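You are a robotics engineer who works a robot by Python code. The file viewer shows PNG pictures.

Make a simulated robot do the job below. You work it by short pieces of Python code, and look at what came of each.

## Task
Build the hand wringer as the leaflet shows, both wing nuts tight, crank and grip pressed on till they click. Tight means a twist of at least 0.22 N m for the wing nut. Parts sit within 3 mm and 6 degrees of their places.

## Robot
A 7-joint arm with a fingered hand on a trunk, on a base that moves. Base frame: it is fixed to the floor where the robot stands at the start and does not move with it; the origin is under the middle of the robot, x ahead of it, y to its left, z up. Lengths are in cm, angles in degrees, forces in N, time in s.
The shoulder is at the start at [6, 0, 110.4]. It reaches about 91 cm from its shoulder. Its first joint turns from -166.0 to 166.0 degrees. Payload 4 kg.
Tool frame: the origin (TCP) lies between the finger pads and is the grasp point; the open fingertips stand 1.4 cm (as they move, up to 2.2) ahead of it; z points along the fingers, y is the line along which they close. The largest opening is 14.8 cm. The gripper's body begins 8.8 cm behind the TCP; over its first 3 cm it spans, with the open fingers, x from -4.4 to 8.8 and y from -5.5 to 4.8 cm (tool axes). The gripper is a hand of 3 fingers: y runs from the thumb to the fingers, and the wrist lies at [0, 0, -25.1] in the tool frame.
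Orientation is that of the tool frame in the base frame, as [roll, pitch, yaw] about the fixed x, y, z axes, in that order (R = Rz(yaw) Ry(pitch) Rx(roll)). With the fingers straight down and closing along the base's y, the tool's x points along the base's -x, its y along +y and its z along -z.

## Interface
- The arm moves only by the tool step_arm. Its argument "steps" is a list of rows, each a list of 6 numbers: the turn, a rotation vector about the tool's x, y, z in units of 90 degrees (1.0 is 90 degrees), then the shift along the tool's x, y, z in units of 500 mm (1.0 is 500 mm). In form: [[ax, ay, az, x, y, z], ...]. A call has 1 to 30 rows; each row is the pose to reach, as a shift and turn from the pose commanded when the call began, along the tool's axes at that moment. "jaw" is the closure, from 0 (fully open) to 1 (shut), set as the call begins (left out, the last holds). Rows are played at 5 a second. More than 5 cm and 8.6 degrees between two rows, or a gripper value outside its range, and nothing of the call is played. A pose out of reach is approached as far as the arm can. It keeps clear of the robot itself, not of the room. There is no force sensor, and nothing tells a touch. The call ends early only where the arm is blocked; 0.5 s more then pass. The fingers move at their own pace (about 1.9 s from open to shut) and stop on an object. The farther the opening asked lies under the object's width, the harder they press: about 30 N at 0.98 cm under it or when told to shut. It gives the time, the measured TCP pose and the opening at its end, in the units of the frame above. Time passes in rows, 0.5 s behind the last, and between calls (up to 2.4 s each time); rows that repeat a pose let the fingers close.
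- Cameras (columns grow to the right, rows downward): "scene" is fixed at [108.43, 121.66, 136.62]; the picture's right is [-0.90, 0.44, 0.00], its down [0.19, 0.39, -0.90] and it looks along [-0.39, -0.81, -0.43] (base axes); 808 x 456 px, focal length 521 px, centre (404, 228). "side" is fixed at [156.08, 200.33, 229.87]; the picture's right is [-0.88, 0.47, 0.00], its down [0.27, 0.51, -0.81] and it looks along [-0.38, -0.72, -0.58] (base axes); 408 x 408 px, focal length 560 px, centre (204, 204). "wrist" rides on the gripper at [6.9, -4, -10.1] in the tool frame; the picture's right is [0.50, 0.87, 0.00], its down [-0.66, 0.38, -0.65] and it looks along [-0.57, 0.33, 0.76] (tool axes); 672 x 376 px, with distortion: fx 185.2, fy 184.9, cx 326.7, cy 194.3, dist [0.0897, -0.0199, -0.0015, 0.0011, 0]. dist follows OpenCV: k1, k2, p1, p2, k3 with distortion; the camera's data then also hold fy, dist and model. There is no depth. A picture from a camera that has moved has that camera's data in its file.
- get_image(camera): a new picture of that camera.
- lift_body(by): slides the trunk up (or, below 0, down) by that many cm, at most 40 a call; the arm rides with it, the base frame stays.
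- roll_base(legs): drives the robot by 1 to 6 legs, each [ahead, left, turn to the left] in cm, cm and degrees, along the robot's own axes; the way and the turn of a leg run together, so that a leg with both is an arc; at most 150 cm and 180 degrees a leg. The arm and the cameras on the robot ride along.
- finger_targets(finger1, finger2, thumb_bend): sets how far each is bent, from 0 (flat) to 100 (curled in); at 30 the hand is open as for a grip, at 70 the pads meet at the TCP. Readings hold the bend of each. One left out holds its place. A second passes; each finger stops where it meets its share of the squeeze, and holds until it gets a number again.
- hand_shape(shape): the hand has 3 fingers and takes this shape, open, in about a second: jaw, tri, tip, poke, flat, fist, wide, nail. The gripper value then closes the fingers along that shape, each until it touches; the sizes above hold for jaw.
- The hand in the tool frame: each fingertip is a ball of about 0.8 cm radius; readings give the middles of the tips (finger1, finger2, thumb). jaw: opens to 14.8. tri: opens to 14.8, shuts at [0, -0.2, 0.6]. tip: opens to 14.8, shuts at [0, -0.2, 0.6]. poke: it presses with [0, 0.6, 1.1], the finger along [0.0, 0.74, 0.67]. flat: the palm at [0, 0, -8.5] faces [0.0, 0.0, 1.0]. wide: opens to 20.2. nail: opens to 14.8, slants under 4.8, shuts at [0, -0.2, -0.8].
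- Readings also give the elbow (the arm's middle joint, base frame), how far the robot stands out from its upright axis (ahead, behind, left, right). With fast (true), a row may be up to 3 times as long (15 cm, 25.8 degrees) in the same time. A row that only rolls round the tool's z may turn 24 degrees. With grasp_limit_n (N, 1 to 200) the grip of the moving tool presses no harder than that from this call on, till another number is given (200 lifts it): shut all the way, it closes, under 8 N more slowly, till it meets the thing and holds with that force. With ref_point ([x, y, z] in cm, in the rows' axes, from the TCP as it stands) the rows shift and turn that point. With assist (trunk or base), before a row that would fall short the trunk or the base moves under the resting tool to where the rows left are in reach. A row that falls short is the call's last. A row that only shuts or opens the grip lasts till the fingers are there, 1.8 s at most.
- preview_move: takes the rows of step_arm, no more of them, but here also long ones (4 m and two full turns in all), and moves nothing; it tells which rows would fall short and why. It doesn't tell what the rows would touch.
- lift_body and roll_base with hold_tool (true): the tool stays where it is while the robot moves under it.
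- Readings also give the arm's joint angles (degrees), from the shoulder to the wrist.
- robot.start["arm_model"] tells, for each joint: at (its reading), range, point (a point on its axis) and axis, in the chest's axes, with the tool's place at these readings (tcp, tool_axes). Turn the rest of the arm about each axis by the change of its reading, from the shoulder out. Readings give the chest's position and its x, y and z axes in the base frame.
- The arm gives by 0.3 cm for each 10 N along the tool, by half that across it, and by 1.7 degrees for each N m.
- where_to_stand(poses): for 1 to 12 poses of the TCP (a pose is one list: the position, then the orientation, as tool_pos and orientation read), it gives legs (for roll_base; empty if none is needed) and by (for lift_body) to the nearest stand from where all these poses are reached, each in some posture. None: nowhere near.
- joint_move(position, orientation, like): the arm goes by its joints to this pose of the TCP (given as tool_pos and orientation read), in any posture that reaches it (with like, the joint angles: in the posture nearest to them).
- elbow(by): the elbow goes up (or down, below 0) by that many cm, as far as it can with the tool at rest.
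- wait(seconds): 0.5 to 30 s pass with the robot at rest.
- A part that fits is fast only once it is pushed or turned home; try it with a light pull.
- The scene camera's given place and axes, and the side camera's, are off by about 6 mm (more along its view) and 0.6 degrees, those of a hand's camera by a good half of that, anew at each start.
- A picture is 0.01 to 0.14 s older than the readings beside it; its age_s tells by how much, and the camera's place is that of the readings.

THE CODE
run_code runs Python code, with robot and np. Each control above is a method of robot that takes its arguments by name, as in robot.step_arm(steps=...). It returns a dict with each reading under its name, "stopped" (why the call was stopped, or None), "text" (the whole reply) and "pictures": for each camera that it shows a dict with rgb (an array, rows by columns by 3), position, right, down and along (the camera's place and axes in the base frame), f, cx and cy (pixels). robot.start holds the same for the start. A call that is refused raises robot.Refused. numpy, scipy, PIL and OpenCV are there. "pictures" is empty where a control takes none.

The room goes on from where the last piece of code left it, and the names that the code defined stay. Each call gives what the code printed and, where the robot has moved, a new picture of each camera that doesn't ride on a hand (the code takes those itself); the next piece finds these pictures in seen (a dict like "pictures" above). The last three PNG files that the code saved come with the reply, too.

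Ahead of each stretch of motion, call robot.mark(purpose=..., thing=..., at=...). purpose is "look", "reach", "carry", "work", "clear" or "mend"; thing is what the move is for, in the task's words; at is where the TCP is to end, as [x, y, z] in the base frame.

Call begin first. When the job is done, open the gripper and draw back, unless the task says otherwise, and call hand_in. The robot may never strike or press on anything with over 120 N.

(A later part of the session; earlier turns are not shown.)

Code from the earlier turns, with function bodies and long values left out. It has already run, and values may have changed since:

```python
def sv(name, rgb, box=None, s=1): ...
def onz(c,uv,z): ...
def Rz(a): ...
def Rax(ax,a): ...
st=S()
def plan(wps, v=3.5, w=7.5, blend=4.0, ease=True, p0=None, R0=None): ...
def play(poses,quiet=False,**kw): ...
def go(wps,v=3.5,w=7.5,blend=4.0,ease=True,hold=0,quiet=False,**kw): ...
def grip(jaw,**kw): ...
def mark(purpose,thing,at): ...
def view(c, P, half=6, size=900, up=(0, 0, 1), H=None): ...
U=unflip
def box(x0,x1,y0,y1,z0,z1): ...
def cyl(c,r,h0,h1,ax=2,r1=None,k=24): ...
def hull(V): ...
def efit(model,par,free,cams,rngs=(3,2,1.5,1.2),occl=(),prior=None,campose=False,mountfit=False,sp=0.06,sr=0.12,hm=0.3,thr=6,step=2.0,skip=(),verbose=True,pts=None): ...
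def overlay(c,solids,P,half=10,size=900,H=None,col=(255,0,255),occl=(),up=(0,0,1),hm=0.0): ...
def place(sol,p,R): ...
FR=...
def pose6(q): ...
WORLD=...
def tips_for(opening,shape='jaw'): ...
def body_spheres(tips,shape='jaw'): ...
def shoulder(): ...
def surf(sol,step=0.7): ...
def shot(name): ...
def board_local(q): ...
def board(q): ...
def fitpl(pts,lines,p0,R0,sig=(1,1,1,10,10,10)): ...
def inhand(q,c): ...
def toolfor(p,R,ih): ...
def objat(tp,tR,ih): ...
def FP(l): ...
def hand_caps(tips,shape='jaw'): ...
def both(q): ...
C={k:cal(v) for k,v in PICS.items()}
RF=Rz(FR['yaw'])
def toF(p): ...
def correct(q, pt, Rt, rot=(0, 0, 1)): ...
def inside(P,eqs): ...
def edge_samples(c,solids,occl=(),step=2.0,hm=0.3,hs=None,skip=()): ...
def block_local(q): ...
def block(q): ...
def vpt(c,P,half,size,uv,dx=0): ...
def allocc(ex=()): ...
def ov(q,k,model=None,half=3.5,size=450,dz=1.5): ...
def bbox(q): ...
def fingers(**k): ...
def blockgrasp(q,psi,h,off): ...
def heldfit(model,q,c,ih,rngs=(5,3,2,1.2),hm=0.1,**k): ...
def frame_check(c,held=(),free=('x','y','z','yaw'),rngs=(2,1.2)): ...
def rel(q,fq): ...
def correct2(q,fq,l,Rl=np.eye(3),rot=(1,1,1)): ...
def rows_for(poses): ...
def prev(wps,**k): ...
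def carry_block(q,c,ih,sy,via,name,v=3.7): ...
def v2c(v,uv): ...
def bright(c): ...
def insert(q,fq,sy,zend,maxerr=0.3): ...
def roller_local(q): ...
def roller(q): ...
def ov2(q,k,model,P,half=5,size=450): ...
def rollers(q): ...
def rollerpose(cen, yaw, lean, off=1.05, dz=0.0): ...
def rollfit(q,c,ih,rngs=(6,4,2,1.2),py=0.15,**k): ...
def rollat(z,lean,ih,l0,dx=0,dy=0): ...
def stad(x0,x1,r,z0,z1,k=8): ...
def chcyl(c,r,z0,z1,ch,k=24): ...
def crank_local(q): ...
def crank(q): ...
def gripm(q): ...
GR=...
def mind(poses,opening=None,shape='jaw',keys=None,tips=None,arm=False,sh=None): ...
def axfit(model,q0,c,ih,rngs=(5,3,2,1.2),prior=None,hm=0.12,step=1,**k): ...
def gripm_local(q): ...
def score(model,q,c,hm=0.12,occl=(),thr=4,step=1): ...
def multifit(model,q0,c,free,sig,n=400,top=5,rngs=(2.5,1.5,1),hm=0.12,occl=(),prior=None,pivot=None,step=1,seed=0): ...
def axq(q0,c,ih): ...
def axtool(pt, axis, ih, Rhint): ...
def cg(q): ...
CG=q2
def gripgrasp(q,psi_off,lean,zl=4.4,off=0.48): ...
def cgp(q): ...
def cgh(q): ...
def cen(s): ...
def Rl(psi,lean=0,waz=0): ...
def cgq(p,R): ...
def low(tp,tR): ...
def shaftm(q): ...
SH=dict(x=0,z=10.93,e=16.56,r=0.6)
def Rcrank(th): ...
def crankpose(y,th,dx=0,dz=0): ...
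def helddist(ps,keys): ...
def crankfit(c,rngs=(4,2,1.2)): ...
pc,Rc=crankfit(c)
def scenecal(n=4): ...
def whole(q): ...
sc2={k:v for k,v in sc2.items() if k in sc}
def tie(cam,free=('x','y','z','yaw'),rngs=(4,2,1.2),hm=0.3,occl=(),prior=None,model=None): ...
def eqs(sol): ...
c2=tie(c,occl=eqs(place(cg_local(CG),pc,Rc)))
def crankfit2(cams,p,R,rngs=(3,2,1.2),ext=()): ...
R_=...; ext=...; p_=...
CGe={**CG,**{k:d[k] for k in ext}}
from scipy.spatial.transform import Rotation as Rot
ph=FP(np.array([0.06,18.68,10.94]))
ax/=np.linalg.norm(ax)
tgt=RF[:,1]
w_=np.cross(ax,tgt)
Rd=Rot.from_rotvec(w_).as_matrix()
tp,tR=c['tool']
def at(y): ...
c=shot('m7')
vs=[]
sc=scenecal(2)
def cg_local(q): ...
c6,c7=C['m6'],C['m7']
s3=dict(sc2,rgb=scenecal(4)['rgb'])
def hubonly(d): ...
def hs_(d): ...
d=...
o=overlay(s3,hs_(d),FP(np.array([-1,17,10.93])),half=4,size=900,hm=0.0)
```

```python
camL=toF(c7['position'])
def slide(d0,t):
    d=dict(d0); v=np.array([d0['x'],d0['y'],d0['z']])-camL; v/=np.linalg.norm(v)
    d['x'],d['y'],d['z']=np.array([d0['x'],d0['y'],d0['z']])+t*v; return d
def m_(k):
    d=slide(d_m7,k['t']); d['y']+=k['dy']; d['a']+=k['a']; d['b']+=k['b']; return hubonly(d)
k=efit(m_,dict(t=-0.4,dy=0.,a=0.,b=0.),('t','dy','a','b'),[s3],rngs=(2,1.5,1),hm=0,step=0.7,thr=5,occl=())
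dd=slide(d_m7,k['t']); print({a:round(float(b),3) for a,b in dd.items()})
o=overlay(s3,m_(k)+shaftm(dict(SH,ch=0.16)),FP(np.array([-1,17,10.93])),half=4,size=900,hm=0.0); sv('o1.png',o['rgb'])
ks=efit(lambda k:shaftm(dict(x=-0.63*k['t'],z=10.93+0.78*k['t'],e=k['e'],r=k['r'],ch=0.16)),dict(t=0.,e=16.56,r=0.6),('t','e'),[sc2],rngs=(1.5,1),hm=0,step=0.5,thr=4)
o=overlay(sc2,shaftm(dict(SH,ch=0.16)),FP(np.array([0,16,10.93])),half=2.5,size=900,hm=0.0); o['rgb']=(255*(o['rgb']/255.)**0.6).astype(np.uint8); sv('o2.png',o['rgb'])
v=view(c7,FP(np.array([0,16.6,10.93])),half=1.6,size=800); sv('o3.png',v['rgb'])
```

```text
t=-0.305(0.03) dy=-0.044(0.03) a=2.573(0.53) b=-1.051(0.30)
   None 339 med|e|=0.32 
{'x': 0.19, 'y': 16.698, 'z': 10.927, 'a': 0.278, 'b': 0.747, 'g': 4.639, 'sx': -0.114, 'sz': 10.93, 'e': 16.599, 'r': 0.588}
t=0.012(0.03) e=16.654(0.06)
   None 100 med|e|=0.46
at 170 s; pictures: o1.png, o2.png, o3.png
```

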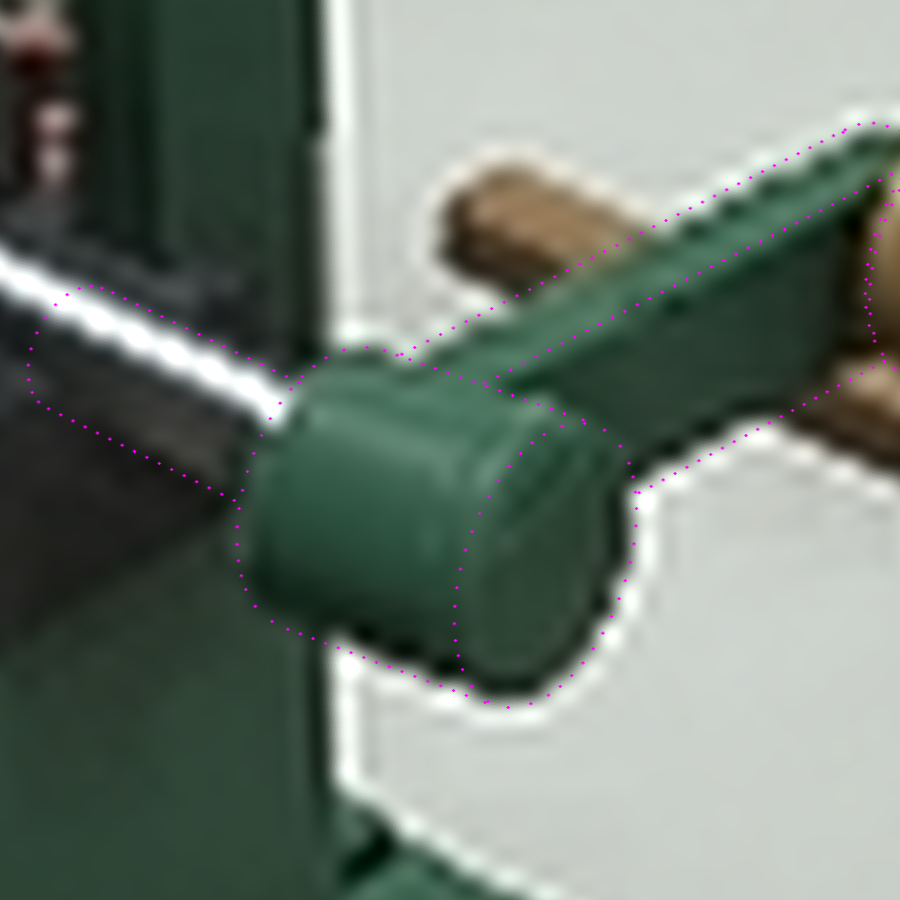

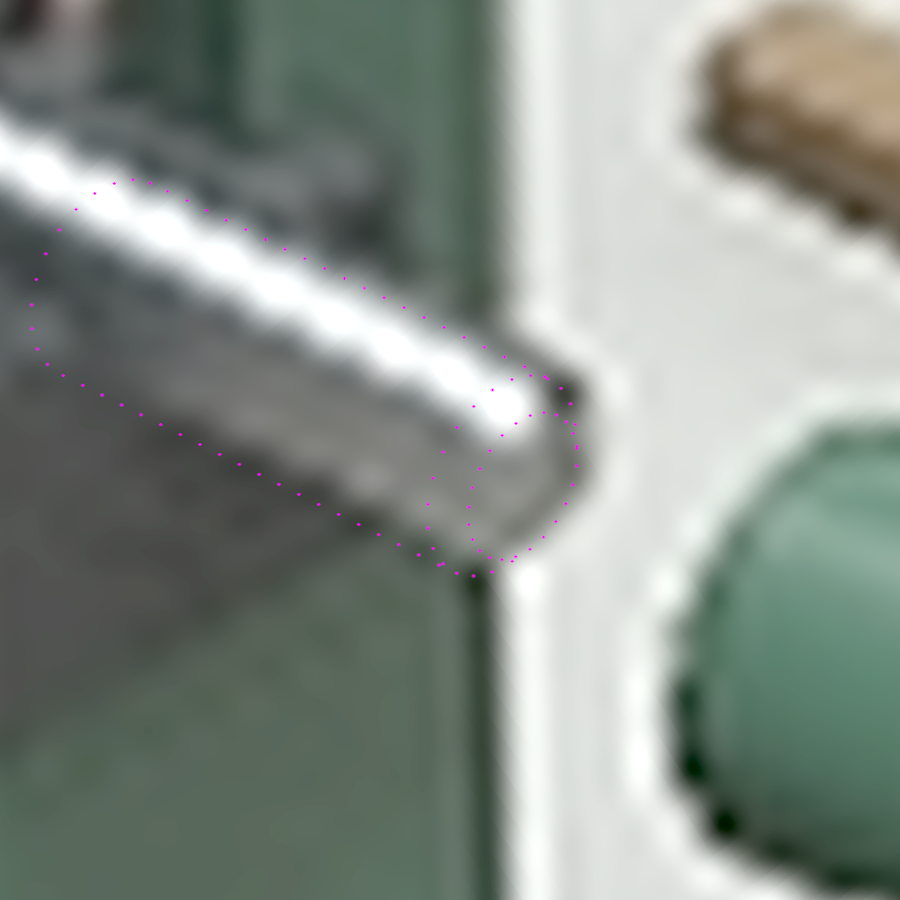

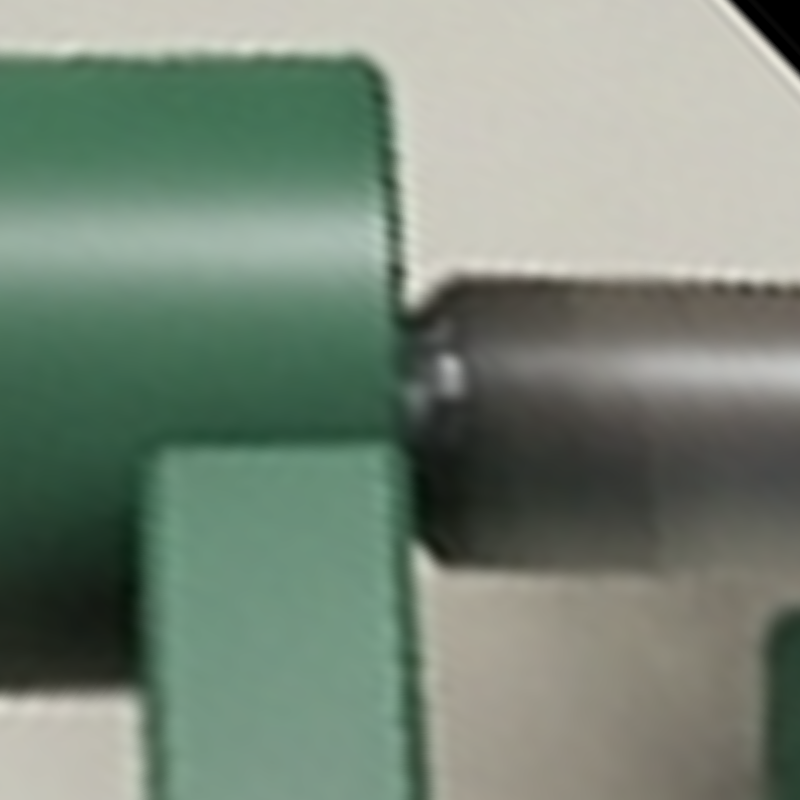

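```python
def hubmove(c,off,g,a,ynow,ynew,bias=(0,0)):
    # off: hub minus shaft (x,z); g,a: yaw and pitch of the bore; gives the tool pose
    tp,tR=c['tool']; ph=FP(np.array([off[0],ynow,10.93+off[1]]))
    Rd=(Rax((1,0,0),a)@Rax((0,0,1),g)).T
    return FP(np.array([bias[0],ynew,10.93+bias[1]]))+Rd@(tp-ph),Rd@tR
def hubmeas(c,d0):
    d=efit(hs_,dict(d0),('x','y','z','a','b','g','sx','e'),[c],rngs=(4,2,1.2),hm=0.1,step=1,thr=4)
    s3=dict(sc2,rgb=scenecal(4)['rgb']); s3.pop('_sm',None)
    cl=toF(c['position']); P=np.array([d['x'],d['y'],d['z']]); v=(P-cl)/np.linalg.norm(P-cl)
    def m_(k):
        e=dict(d); e['x'],e['y'],e['z']=P+k['t']*v; e['y']+=k['dy']; e['a']+=k['a']; e['b']+=k['b']; return hubonly(e)
    k=efit(m_,dict(t=-0.33,dy=0.,a=2.,b=-1.),('t','dy','a','b'),[s3],rngs=(2,1.5,1),hm=0,step=0.7,thr=5)
    Ps=P+k['t']*v
    n1=np.array([-v[2],v[0]]); n1/=np.linalg.norm(n1); n2=np.array([-0.63,0.78])
    u1=n1@np.array([d['x']-d['sx'],d['z']-d['sz']]); u2=n2@np.array([Ps[0],Ps[2]-10.93])-0.03
    off=np.linalg.solve(np.array([n1,n2]),[u1,u2])
    print('offset x,z',off.round(2),'gap',round(d['y']-d['e'],2),'yaw',round(d['g'],1),'pitch',round(d['a'],1),round(d['a']+k['a'],1))
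    o1=overlay(c,hs_(d),FP(np.array([-1,17,10.93])),half=4,size=700,hm=0.1)['rgb']
    o2=overlay(s3,m_(k)+shaftm(dict(SH,ch=0.16)),FP(np.array([-1,17,10.93])),half=4,size=700,hm=0.0)['rgb']
    sv('o1.png',np.hstack([o1,o2]))
    return d,off,k
mark('mend','crank, centre the hub on the shaft',st.p)
tg=hubmove(c7,(0.27,0.03),4.0,1.2,16.62,16.97,bias=(-0.05,0))
go([tg],v=0.4,w=2,ease=False)
c=shot('m8')
d8,off,k=hubmeas(c,dict(d_m7,x=0.0,y=17.05,g=0.5,r=0.6))
```

```text
t=170.8 T-pos [73.67 40.74 90.19] err [ 0.13  0.12 -0.03] rot err [-0.1  0.3  0.1] open 2.35 bend [72.0, 71.0, 61.0] J [34.9, 61.9, 27.8, 61.7, -14.4, 92.6, -13.7] stopped: None
x=-0.003(0.01) y=16.869(0.01) z=10.572(0.02) a=-0.629(0.36) b=1.180(0.27) g=-1.162(0.09) sx=-0.119(0.01) e=16.599(0.01)
   m8 762 med|e|=0.29 
t=-0.297(0.03) dy=-0.037(0.03) a=2.409(0.51) b=-1.205(0.32)
   None 350 med|e|=0.33 
offset x,z [-0.11 -0.1 ] gap 0.27 yaw -1.2 pitch -0.6 1.8
at 171 s; pictures: scene, side, o1.png
```

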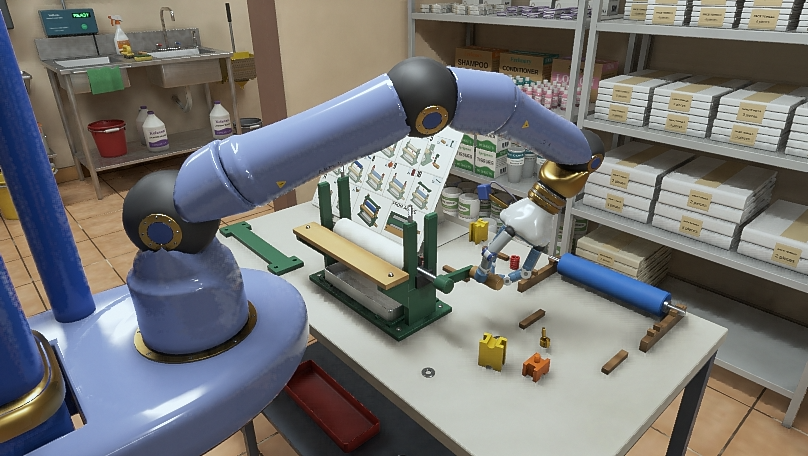

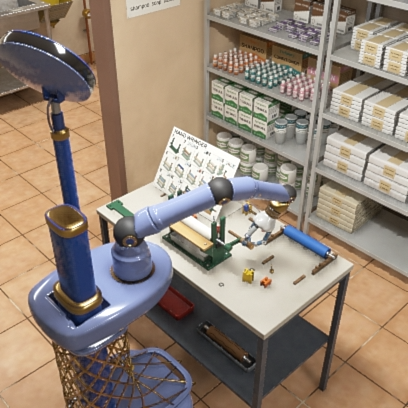

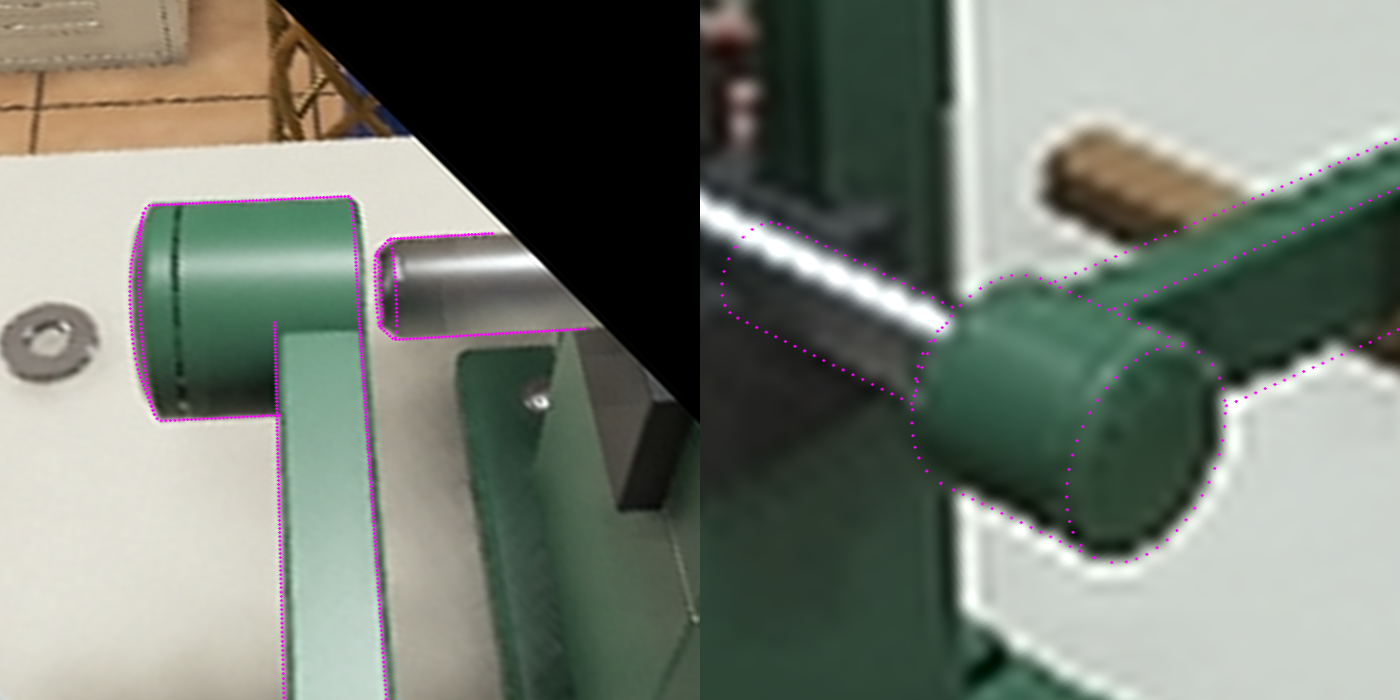

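```python
def hubpos_from(c,off,y):
    tp,tR=c['tool']; return tR.T@(FP(np.array([off[0],y,10.93+off[1]]))-tp)
hih=hubpos_from(c,off,16.56+0.24)
def hubnow():
    c=shot('tmp'); tp,tR=c['tool']; return c,toF(tp+tR@hih)-np.array([0,16.56,10.93])
mark('work','crank onto the roller shaft',st.p+np.array([0,-2,0]))
play([(st.p+RF@np.array([0.07,-0.17,0.17]),st.R)])
c,h=hubnow(); print(h)
e=np.array([-0.05,0.02])-h[[0,2]]
e=np.clip(e,-0.12,0.12)*0.8
p0_=st.p.copy()
play([(p0_+RF@np.array([e[0],-0.12,e[1]]),st.R),(p0_+RF@np.array([e[0],-0.35,e[1]]),st.R),(p0_+RF@np.array([e[0],-0.6,e[1]]),st.R)])
c,h=hubnow(); print(h); C['m9']=c
d9,off9,k=hubmeas(c,dict(d8,x=0.05,y=16.6+h[1],z=10.7,g=-0.5))
```

```text
t=171.3 T-pos [73.66 40.54 90.33] err [ 0.05  0.09 -0.06] rot err [0.  0.3 0.1] open 2.35 bend [72.0, 71.0, 61.0] J [34.9, 61.4, 27.8, 62.4, -14.3, 92.4, -13.5] stopped: None
[-0.045  0.032  0.093]
t=172.2 T-pos [73.71 40.   90.34] err [0.1  0.15 0.  ] rot err [0.  0.3 0.1] open 2.35 bend [72.0, 71.0, 61.0] J [34.6, 61.1, 27.9, 63.2, -14.0, 91.8, -13.0] stopped: None
[-0.033 -0.497  0.061]
x=0.078(0.01) y=16.154(0.01) z=10.780(0.02) a=-0.722(0.37) b=0.872(0.28) g=-0.983(0.09) sx=-0.044(0.01) e=16.609(2.00)
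   tmp 728 med|e|=0.27 
t=-0.253(0.03) dy=-0.096(0.03) a=2.095(0.54) b=-1.294(0.34)
   None 355 med|e|=0.34 
offset x,z [-0.04  0.04] gap -0.46 yaw -1.0 pitch -0.7 1.4
at 172 s; pictures: scene, side, o1.png
```

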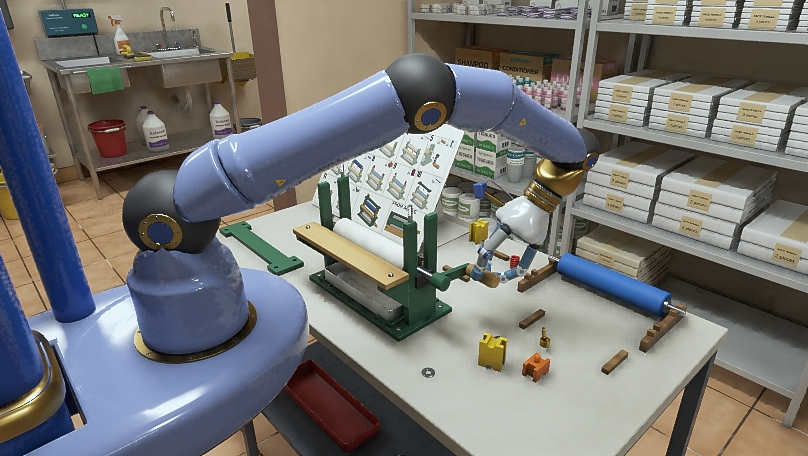

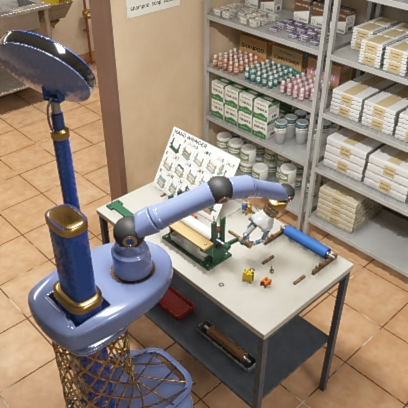

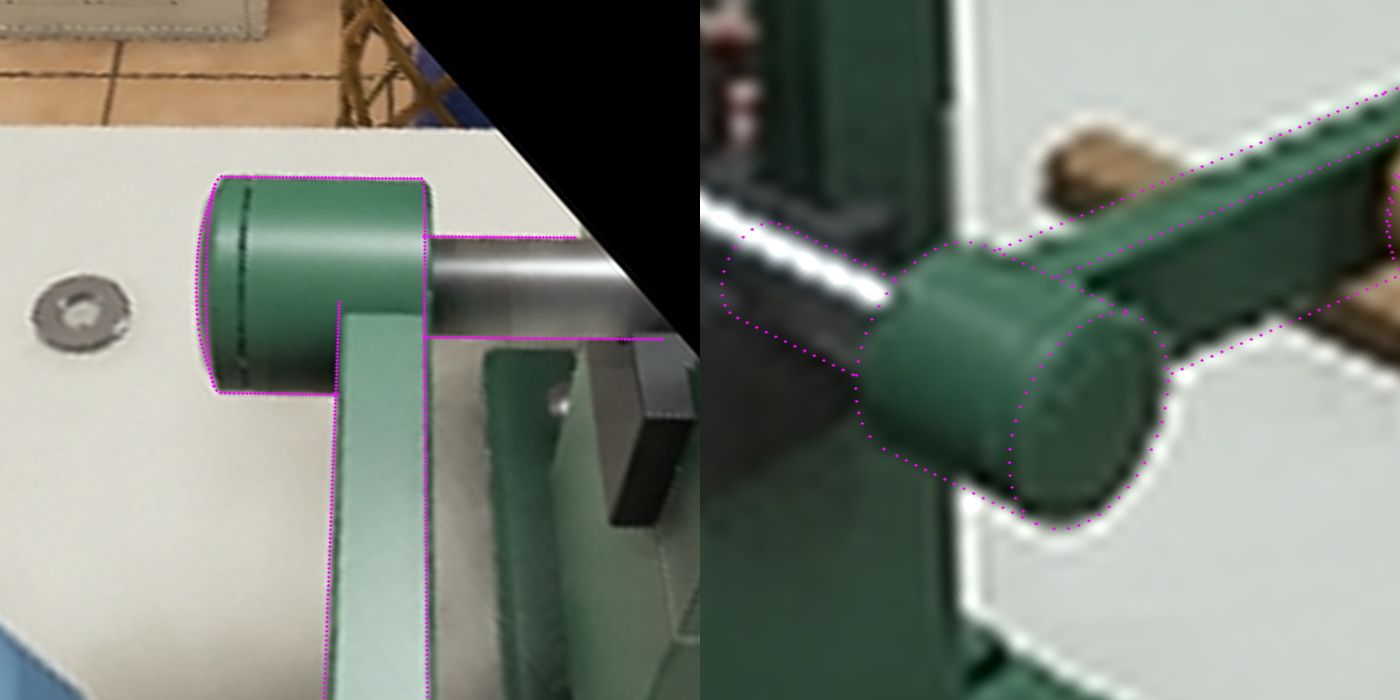

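```python
go([(st.p+RF@np.array([0,-1.05,-0.02]),None)],v=0.3,ease=False)
c,h=hubnow(); print(h); C['m10']=c
d10=efit(hs_,dict(d9,y=16.62+h[1]),('x','y','z','a','b','g','sx'),[c],rngs=(4,2,1.2),hm=0.1,step=1,thr=4)
o=overlay(c,hs_(d10),FP(np.array([-3,16,10.93])),half=6,size=900,hm=0.1); sv('o1.png',o['rgb'])
sv('m10.png',c['rgb'][::-1,::-1],s=2)
```

```text
t=173.3 T-pos [73.73 38.86 90.29] err [ 0.11  0.06 -0.03] rot err [0.  0.3 0.3] open 2.34 bend [72.0, 71.0, 61.0] J [34.0, 60.5, 28.1, 64.6, -13.5, 91.0, -12.0] stopped: None
[-0.045 -1.628  0.038]
x=0.057(0.01) y=15.006(0.01) z=10.758(0.02) a=-1.094(0.39) b=1.304(0.28) g=-0.988(0.08) sx=-0.080(0.01)
   tmp 724 med|e|=0.27
at 173 s; pictures: scene, side, o1.png, m10.png
```

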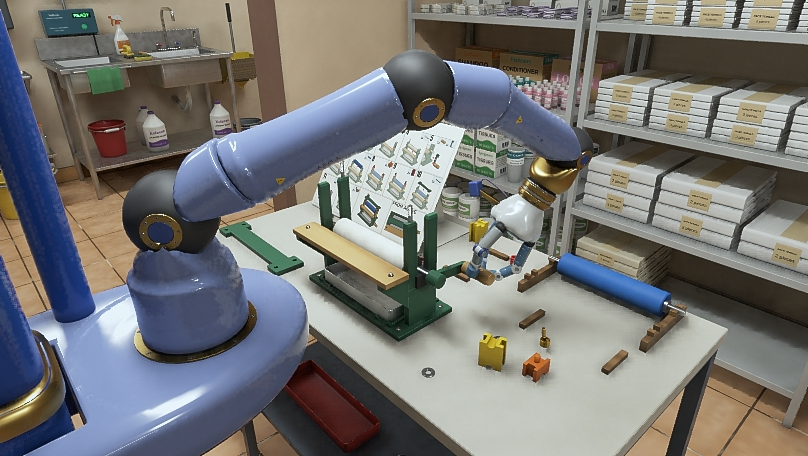

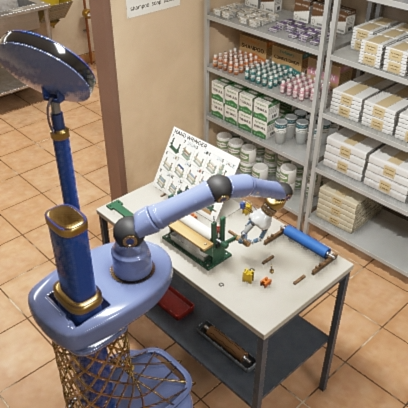

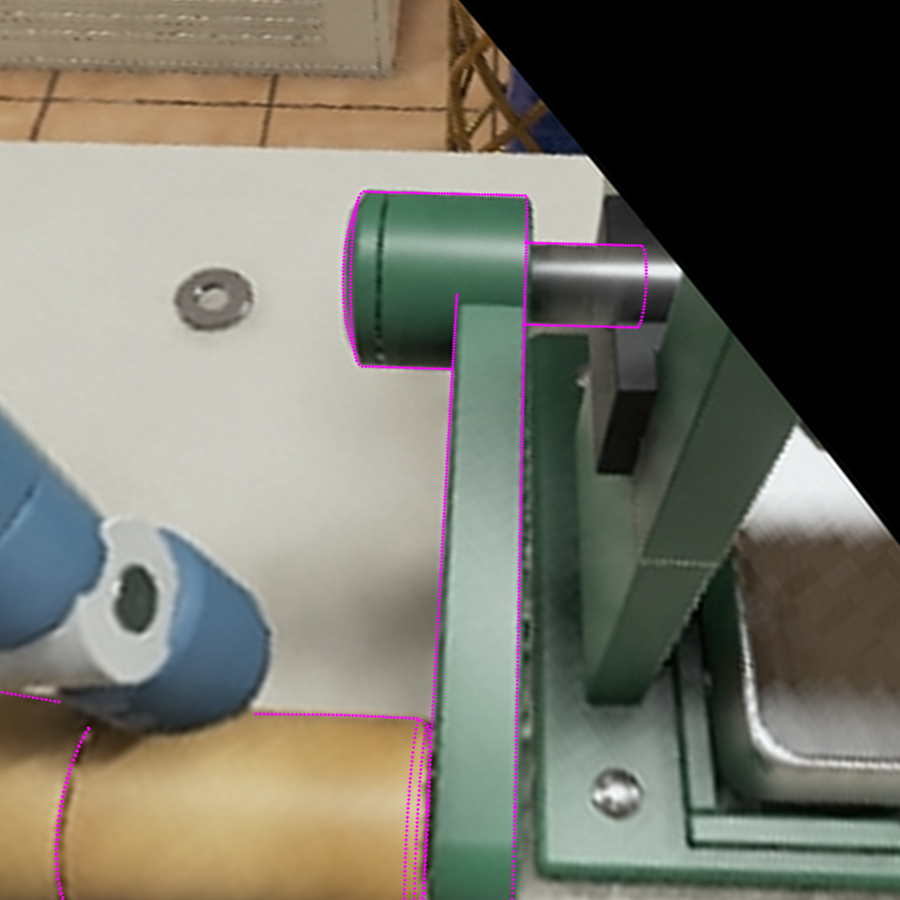

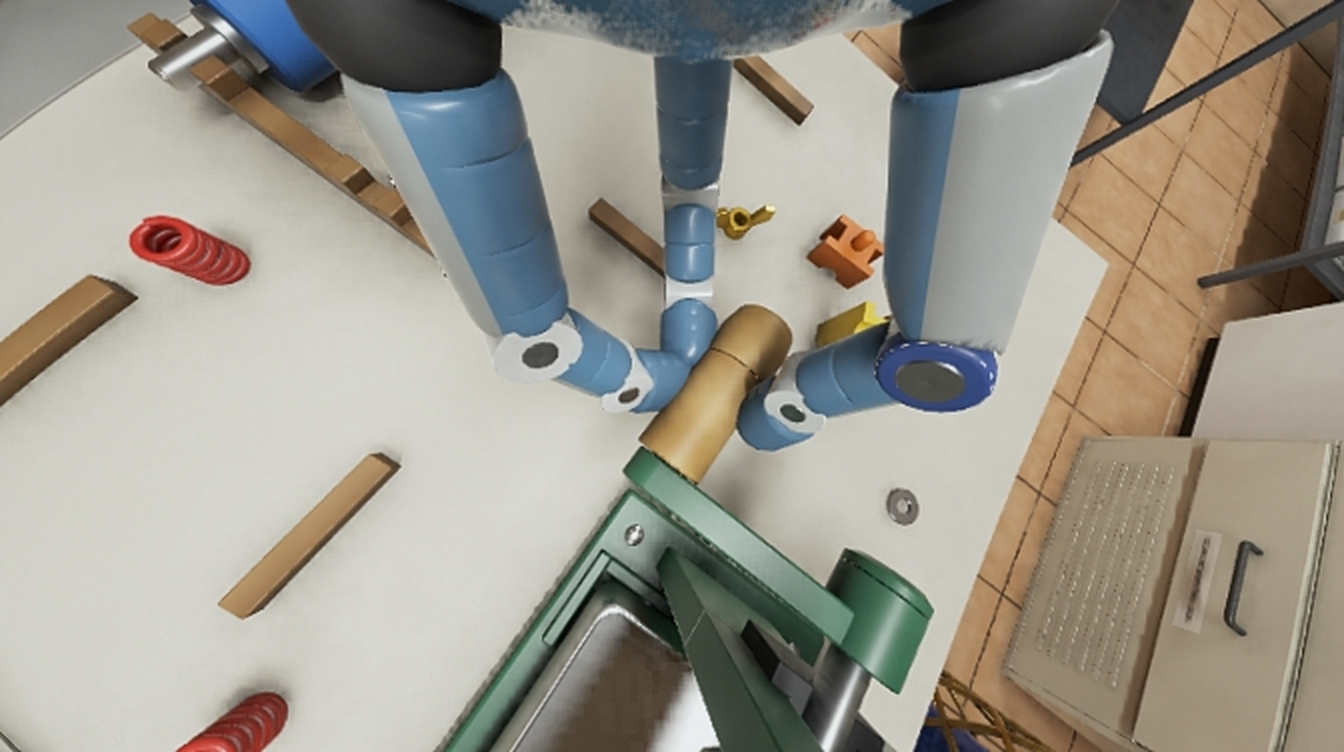

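```python
go([(st.p+RF@np.array([0,-0.3,0]),None)],v=0.3,ease=False)
c,h=hubnow(); print(h); C['m11']=c
d11=efit(hs_,dict(d10,y=16.62+h[1]),('x','y','z','a','b','g','sx'),[c],rngs=(4,2,1.2),hm=0.1,step=1,thr=4)
hang=lambda y: place(cg_local(CG),FP(np.array([0,y,10.93])),Rcrank(90))
WORLD['crank']=hang(14.7)
Rh=Rz(FR['yaw'])@Rl(120,90,90)
phub=FP(np.array([0,14.7+1.55+0.6,10.93]))
pre=phub+RF@np.array([0,3.2,0.0])
wps=[(st.p+np.array([-0.5,2.0,3.5]),None),(pre+np.array([-2.5,2.5,3.5]),Rl(112,60,100)),(pre,Rh)]
ps=plan(wps,v=2.5,w=7.5,blend=3)
KA=list(WORLD)
print(len(ps),mind(ps,opening=4.6,shape='jaw',keys=KA,arm=False))
print(mind([(phub,Rh)],opening=4.6,shape='jaw',keys=[k for k in KA if k!='crank'],arm=True),mind([(phub,Rh)],opening=4.6,shape='jaw',keys=['crank']))
prev(wps+[(phub-RF[:,1]*1.3,Rh)])
mark('clear','grip',st.p)
grip(1-4.6/20.2)
r=robot.wait(seconds=1.0); st.last=r
c=shot('m12'); sv('m12.png',c['rgb'][::-1,::-1],s=2)
```

```text
t=174.1 T-pos [73.62 38.46 90.11] err [-0.01 -0.04 -0.21] rot err [-0.1  0.3  0.1] open 2.34 bend [71.0, 71.0, 61.0] J [33.7, 60.5, 28.2, 64.8, -13.4, 90.8, -11.7] stopped: None
[-0.131 -2.014 -0.12 ]
x=0.023(0.01) y=14.729(0.01) z=10.656(0.02) a=-1.461(0.39) b=1.051(0.28) g=-0.220(0.08) sx=-0.204(0.01)
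   tmp 712 med|e|=0.27 
15 (1.94, 'crank', 'f1distal')
(1.65, 'in_white', 'f2distal') (0.93, 'crank', 'f2distal')
every row is in reach
t=175.6 T-pos [73.61 38.47 90.12] err [-0.02 -0.03 -0.2 ] rot err [-0.1  0.2  0.1] open 4.67 bend [57.0, 58.0, 57.0] J [33.7, 60.5, 28.2, 64.8, -13.4, 90.8, -11.6] stopped: None
at 177 s; pictures: scene, side, m12.png
```

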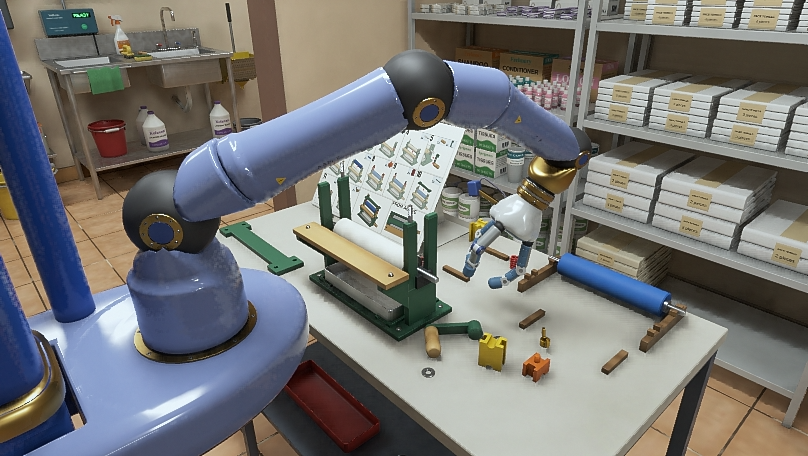

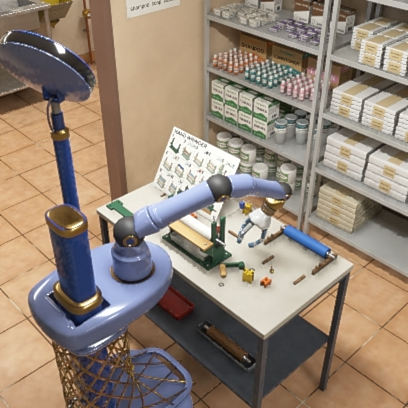

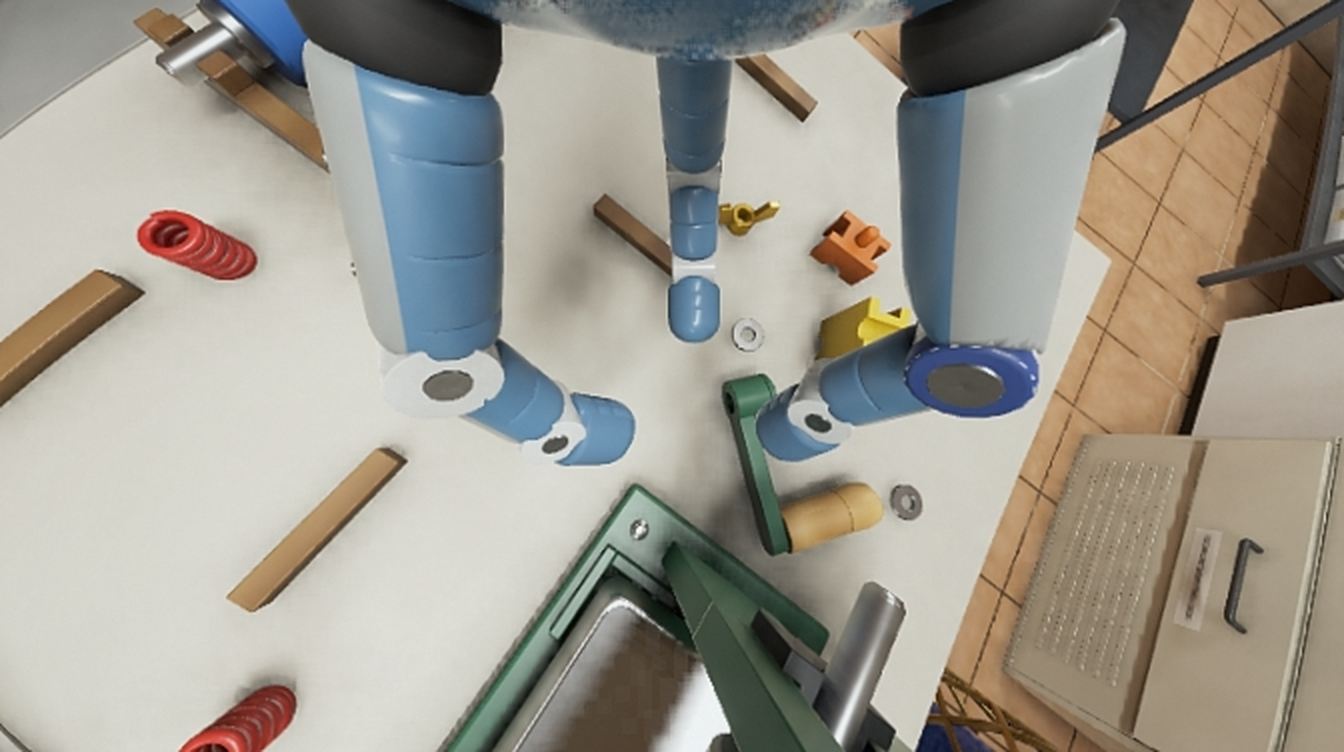

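```python
c=C['m12']
hb=onz(c,U(728,400),81.3); pe=onz(c,U(772,540),81.3); ge=onz(c,U(878,502),81.3); print(hb,pe,ge)
yaw=np.degrees(np.arctan2(*(pe-hb)[[1,0]]))
q=dict(CG,x=hb[0],y=hb[1],z=81.3,yaw=yaw,rx_=-90,ry_=0.5)
q=multifit(cg,q,c,('x','y','yaw'),(0.4,0.4,4),n=300)
CL=efit(cg,q,('x','y','yaw','rx_'),[c],rngs=(2,1.2),hm=0.1,step=1,thr=4)
WORLD['crank']=cg(CL)
o=overlay(c,cg(CL)+WORLD['yel1']+WORLD['org1']+shaftm(dict(SH,ch=0.16))+WORLD['in_kR'],np.array([81,43,82]),half=13,size=1100,hm=0.1); sv('o1.png',o['rgb'])
s3=dict(sc2,rgb=scenecal(3)['rgb']); s3.pop('_sm',None)
o=overlay(s3,cg(CL)+WORLD['yel1']+WORLD['in_white'],np.array([82,33,86]),half=20,size=1000,hm=0.); sv('o2.png',o['rgb'])
```

```text
[77.017 40.855 81.3  ] [83.514 36.108 81.3  ] [87.983 41.673 81.3  ]
scores [0.49, 0.49, 0.49, 0.49, 0.49] x=77.14 y=40.80 yaw=-38.90
x=77.134(0.02) y=40.807(0.02) yaw=-38.896(0.19) rx_=-89.317(0.43)
   m12 384 med|e|=0.32
at 177 s; pictures: o1.png, o2.png
```

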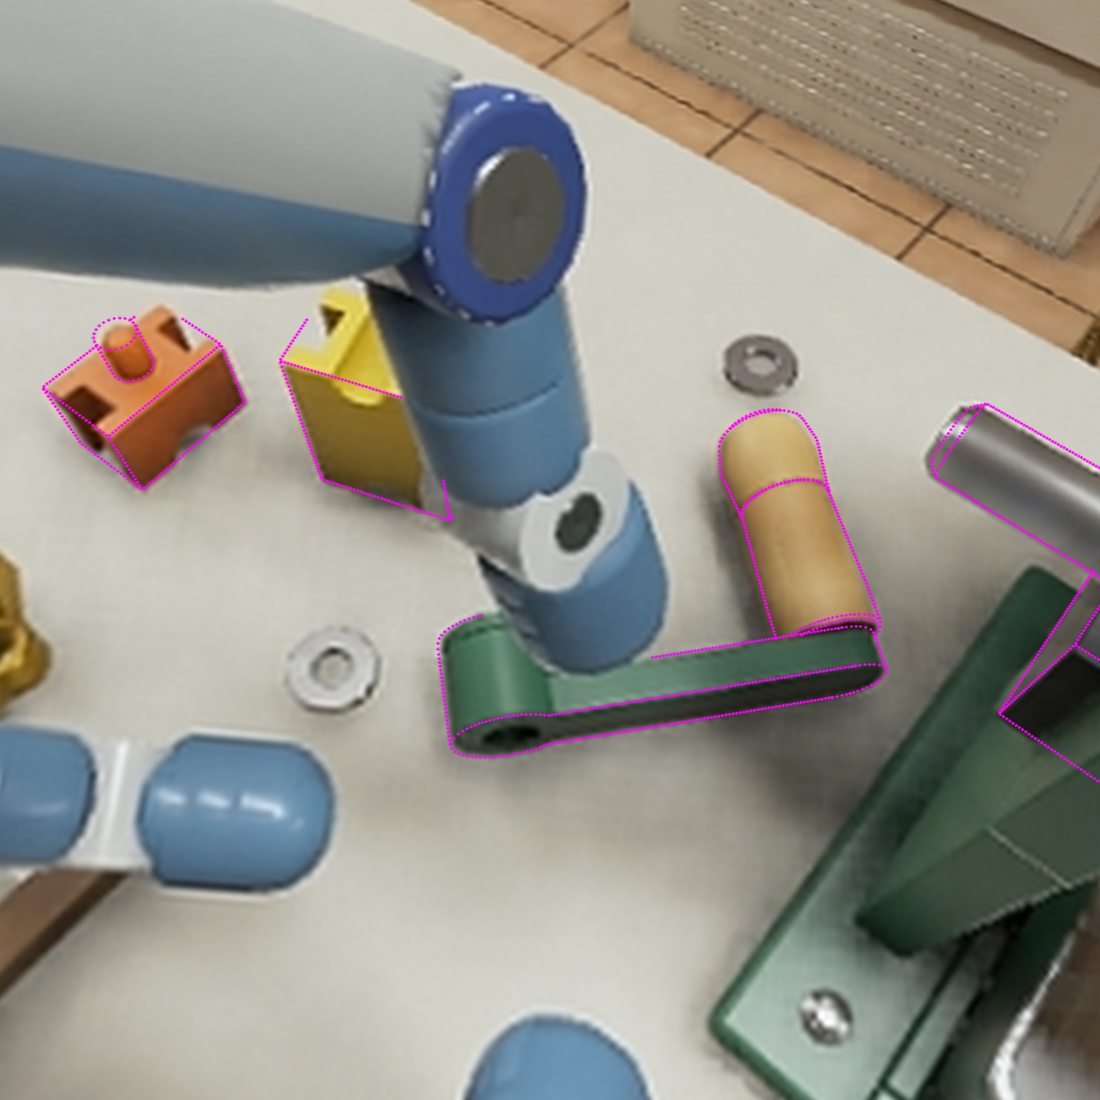

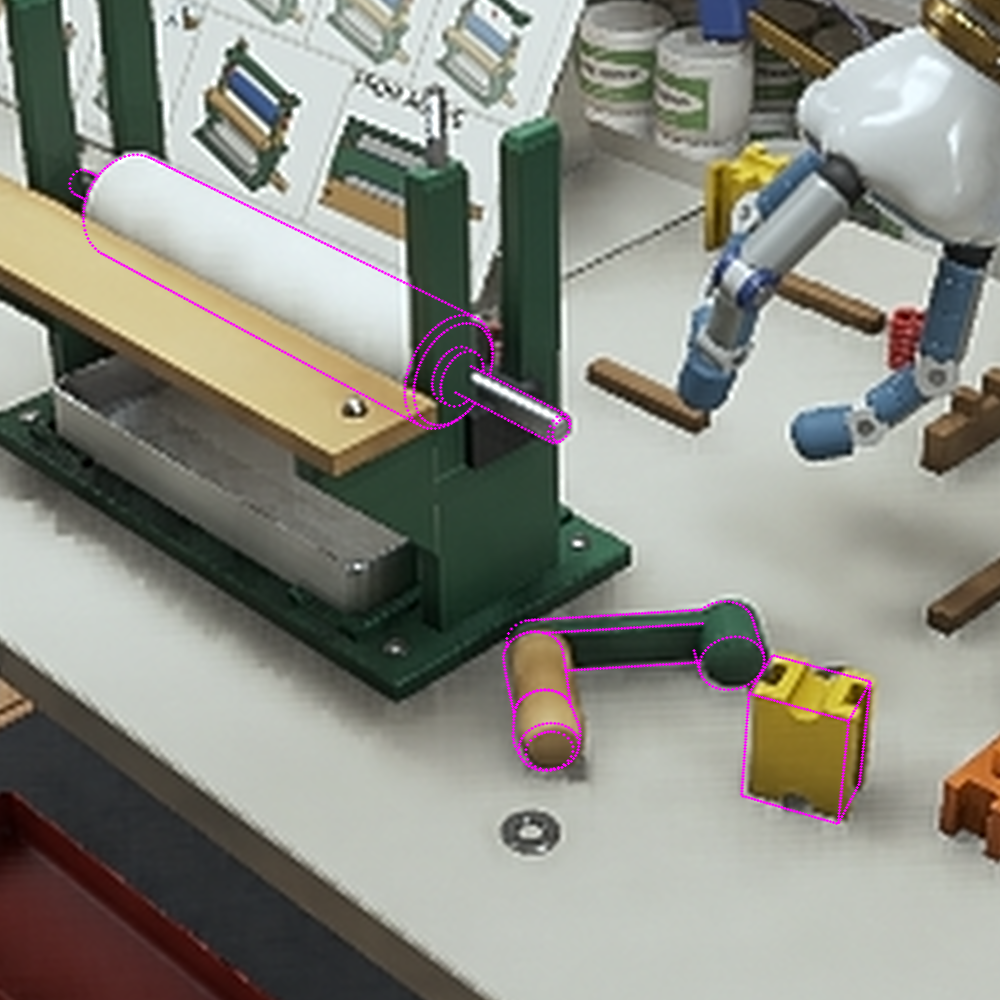

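```python
def tips_b(b1,b2,bt):
    r=lambda b:0.8+(70-b)*0.188
    return np.array([[0.866*r(b1),0.5*r(b1),0.6],[-0.866*r(b2),0.5*r(b2),0.6],[0,-r(bt),0.6]])
KA=list(WORLD)
p,R=pose6(CL); azo=np.degrees(np.arctan2(R[1,2],R[0,2])); print(azo)
TB=tips_b(68,68,50)
def gg(lean,zl=4.7,dz=0.13,gap=0.15):
    Rt=Rl(azo+180,lean,azo); cen=p+R@np.array([CL['l'],0,zl]); cen[2]=81.24+dz
    return cen-0.6*Rt[:,2]+(1.15+0.8+gap-0.59)*Rt[:,1],Rt
for lean in (15,20,25):
    pt,Rt=gg(lean)
    print(lean,pt.round(2),[ (k,mind([(pt,Rt)],tips=TB,keys=[k],arm=True)) for k in ('table','crank','frame','in_white','yel1','board')])
pt,Rt=gg(22); pre=pt-4.0*Rt[:,2]
wps=[(np.array([77,44,94.]),Rl(125,10,120)),(np.array([87,44,90.]),Rl(205,18,60)),(pre,Rt)]
ps=plan(wps,v=2.5,w=7.8,blend=3)
print(len(ps),mind(ps,tips=TB,keys=KA,arm=False)); prev(wps+[(pt,Rt)],w=8.4,v=4)
# set-down
ihp_=Rt.T@(p-pt); ihR_=Rt.T@R
for ay,hx,hy in((160,69.8,30.4),(150,69.8,29.5),(170,70,32),(140,69.5,28)):
    Rc=Rz(ay); R2=Rc@ihR_.T; p2=np.array([hx,hy,80.05])-R2@ihp_
    print(ay,p2.round(1),'wrist',(p2-25.1*R2[:,2]).round(1),np.linalg.norm(p2-25.1*R2[:,2]-shoulder()).round(1),mind([(p2,R2)],tips=tips_b(62,62,50),keys=[k for k in KA if k!='crank'],arm=True),
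      mind([(np.array([hx,hy,82.15]),Rl(ay-90))],opening=4.4,keys=[k for k in KA if k not in('crank','table')],arm=True))
```

```text
51.097909094466694
15 [87.38 38.78 81.95] [('table', (0.29, 'table', 'f1distal')), ('crank', (0.04, 'crank', 'f1distal')), ('frame', (0.83, 'frame', 'f2knuckle')), ('in_white', (3.74, 'in_white', 'palm')), ('yel1', (2.0, 'yel1', 'thumbknuckle')), ('board', (1.67, 'board', 'f2prox'))]
20 [87.41 38.82 81.93] [('table', (0.2, 'table', 'f1distal')), ('crank', (0.06, 'crank', 'f1distal')), ('frame', (1.2, 'frame', 'f2knuckle')), ('in_white', (4.6, 'in_white', 'f2prox')), ('yel1', (1.78, 'yel1', 'thumbknuckle')), ('board', (2.18, 'board', 'f2prox'))]
25 [87.44 38.85 81.91] [('table', (0.12, 'table', 'f1distal')), ('crank', (0.07, 'crank', 'f1distal')), ('frame', (1.59, 'frame', 'f2knuckle')), ('in_white', (4.93, 'in_white', 'f2prox')), ('yel1', (1.56, 'yel1', 'thumbknuckle')), ('board', (2.73, 'board', 'f2prox'))]
21 (1.63, 'board', 'f2knuckle')
every row is in reach
160 [61.3 34.2 85. ] wrist [69.4 55.9 94.7] 59.5 (-1.5, 'cradle', 'f2mid') (0.89, 'bsticks', 'f1distal')
150 [62.1 34.7 85. ] wrist [73.9 54.6 94.7] 55.3 (-0.77, 'cradle', 'f2distal') (0.63, 'bsticks', 'f1distal')
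170 [61.  34.2 85. ] wrist [65.2 57.  94.7] 63.6 (-1.62, 'cradle', 'f2mid') (1.43, 'frame', 'thumbdistal')
140 [62.8 34.4 85. ] wrist [77.9 52.  94.7] 50.7 (0.34, 'cradle', 'f2distal') (0.16, 'bsticks', 'f1distal')
at 177 s; pictures: scene, side
```

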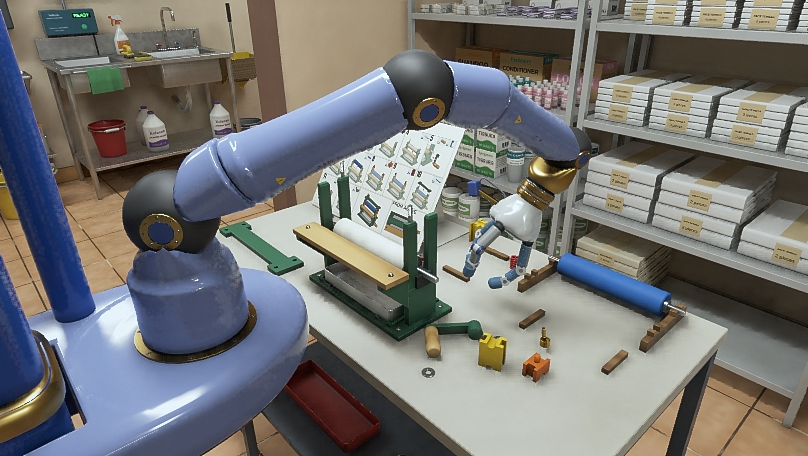

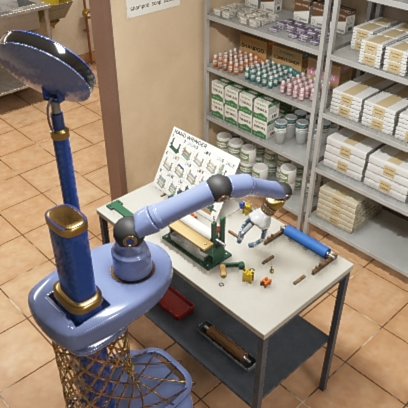

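```python
WORLD['wash']=[cyl((75.84,45.44),1.13,80,80.2),cyl((90.5,43.1),1.13,80,80.2)]
KB=[k for k in WORLD if k not in('crank','table')]
ALLS=[(k,s) for k in KB for s in WORLD[k]]
import time
HE={id(s):hull(s)[0] for k,s in ALLS}
def fastd(P,r,keys=None):
    best=(99,None)
    for k,s in ALLS:
        if keys and k not in keys: continue
        eq=HE[id(s)]; d=(P@eq[:,:3].T+eq[:,3]).max(1)-r; m=d.min()
        if m<best[0]: best=(round(float(m),2),k)
    return best
B1=body_spheres(tips_b(62,62,50)); B2=body_spheres(tips_for(4.4,'jaw')); cs=surf(cg_local(CG),1.0)
res=[]; t0=time.time()
for ay in range(120,361,15):
    Rc=Rz(ay); R2=Rc@ihR_.T; Rg=Rl(ay-90)
    for hx in np.arange(62,94,2.):
        for hy in np.arange(26,62,2.):
            h=np.array([hx,hy,80.05]); p2=h-R2@ihp_; w=p2-25.1*R2[:,2]
            if not 42<np.linalg.norm(w-shoulder())<62: continue
            g=h+Rc[:,0]*7.7
            if g[0]>95 or g[1]>68: continue
            d0=fastd(cs@Rc.T+h,0)
            if d0[0]<1.2: continue
            d1=fastd(B1[0]@R2.T+p2,B1[1])
            if d1[0]<1.0: continue
            d2=fastd(B2[0]@Rg.T+np.array([hx,hy,82.15]),B2[1])
            res.append((min(d0[0],d1[0],d2[0]),ay,hx,hy,d0,d1,d2,w.round(0).tolist()))
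print(time.time()-t0,len(res))
for ay in range(120,361,15):
    rr=sorted([r for r in res if r[1]==ay],key=lambda r:-min(r[0],2.0)+0.02*np.hypot(r[2]-80,r[3]-40))
    for r in rr[:2]: print(r)
```

```text
11.326778173446655 76
(2.6, 120, np.float64(92.0), np.float64(50.0), (4.62, 'wash'), (5.89, 'org1'), (2.6, 'yel1'), [108.0, 70.0, 95.0])
(3.32, 120, np.float64(92.0), np.float64(52.0), (6.61, 'wash'), (6.03, 'org1'), (3.32, 'yel1'), [108.0, 72.0, 95.0])
(2.26, 135, np.float64(92.0), np.float64(50.0), (4.62, 'wash'), (3.73, 'org1'), (2.26, 'yel1'), [102.0, 73.0, 95.0])
(2.97, 135, np.float64(92.0), np.float64(52.0), (5.48, 'yel1'), (3.86, 'org1'), (2.97, 'yel1'), [102.0, 75.0, 95.0])
(2.3, 150, np.float64(92.0), np.float64(50.0), (3.04, 'yel1'), (2.46, 'yel1'), (2.3, 'yel1'), [96.0, 75.0, 95.0])
(3.01, 150, np.float64(92.0), np.float64(52.0), (3.75, 'yel1'), (3.06, 'org1'), (3.01, 'yel1'), [96.0, 77.0, 95.0])
(1.59, 165, np.float64(92.0), np.float64(52.0), (2.37, 'yel1'), (1.59, 'org1'), (3.45, 'yel1'), [89.0, 77.0, 95.0])
(-1.5, 195, np.float64(86.0), np.float64(40.0), (2.71, 'frame'), (1.31, 'yel1'), (-1.5, 'board'), [71.0, 61.0, 95.0])
(1.25, 285, np.float64(90.0), np.float64(54.0), (1.44, 'wash'), (1.25, 'wash'), (2.29, 'yel1'), [69.0, 39.0, 95.0])
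(0.16, 345, np.float64(62.0), np.float64(42.0), (1.99, 'sticks'), (1.09, 'leaflet'), (0.16, 'sticks'), [65.0, 17.0, 95.0])
at 177 s; pictures: none, as the robot has not moved
```

```python
pt,Rt=gg(22); pre=pt-4.0*Rt[:,2]
mark('mend','crank with grip, fallen',pt)
fingers(finger1=68,finger2=68,thumb_bend=50)
go(wps,v=2.5,w=7.8,blend=3)
c=shot('n1'); sv('n1.png',c['rgb'][::-1,::-1],s=2)
print(st.last['fingertips'])
CL1=efit(cg,CL,('x','y','yaw'),[c],rngs=(4,2,1.2),hm=0.1,step=1,thr=4)
o=overlay(c,cg(CL1),np.array([82,40,81]),half=7,size=900,hm=0.1); sv('o1.png',o['rgb'])
```

```text
t=177.7 T-pos [73.61 38.46 90.12] err [-0.02 -0.04 -0.2 ] rot err [-0.1  0.2  0.1] open 3.75 bend [67.0, 67.0, 50.0] J [33.7, 60.5, 28.2, 64.8, -13.4, 90.8, -11.6] stopped: None
[[1.08, 0.61, 0.58], [-1.07, 0.55, 0.6], [0.0, -4.51, 0.65]]
t=182.2 T-pos [88.43 40.13 85.64] err [0.06 0.14 0.  ] rot err [-0.3  0.   0.1] open 3.66 bend [68.0, 68.0, 50.0] J [95.9, 50.3, 63.1, 134.6, -49.5, 28.2, -138.3] stopped: None
[[0.95, 0.61, 0.62], [-1.07, 0.55, 0.6], [0.0, -4.51, 0.65]]
x=77.184(0.01) y=40.832(0.02) yaw=-38.690(0.18)
   n1 377 med|e|=0.38
at 182 s; pictures: scene, side, n1.png, o1.png
```

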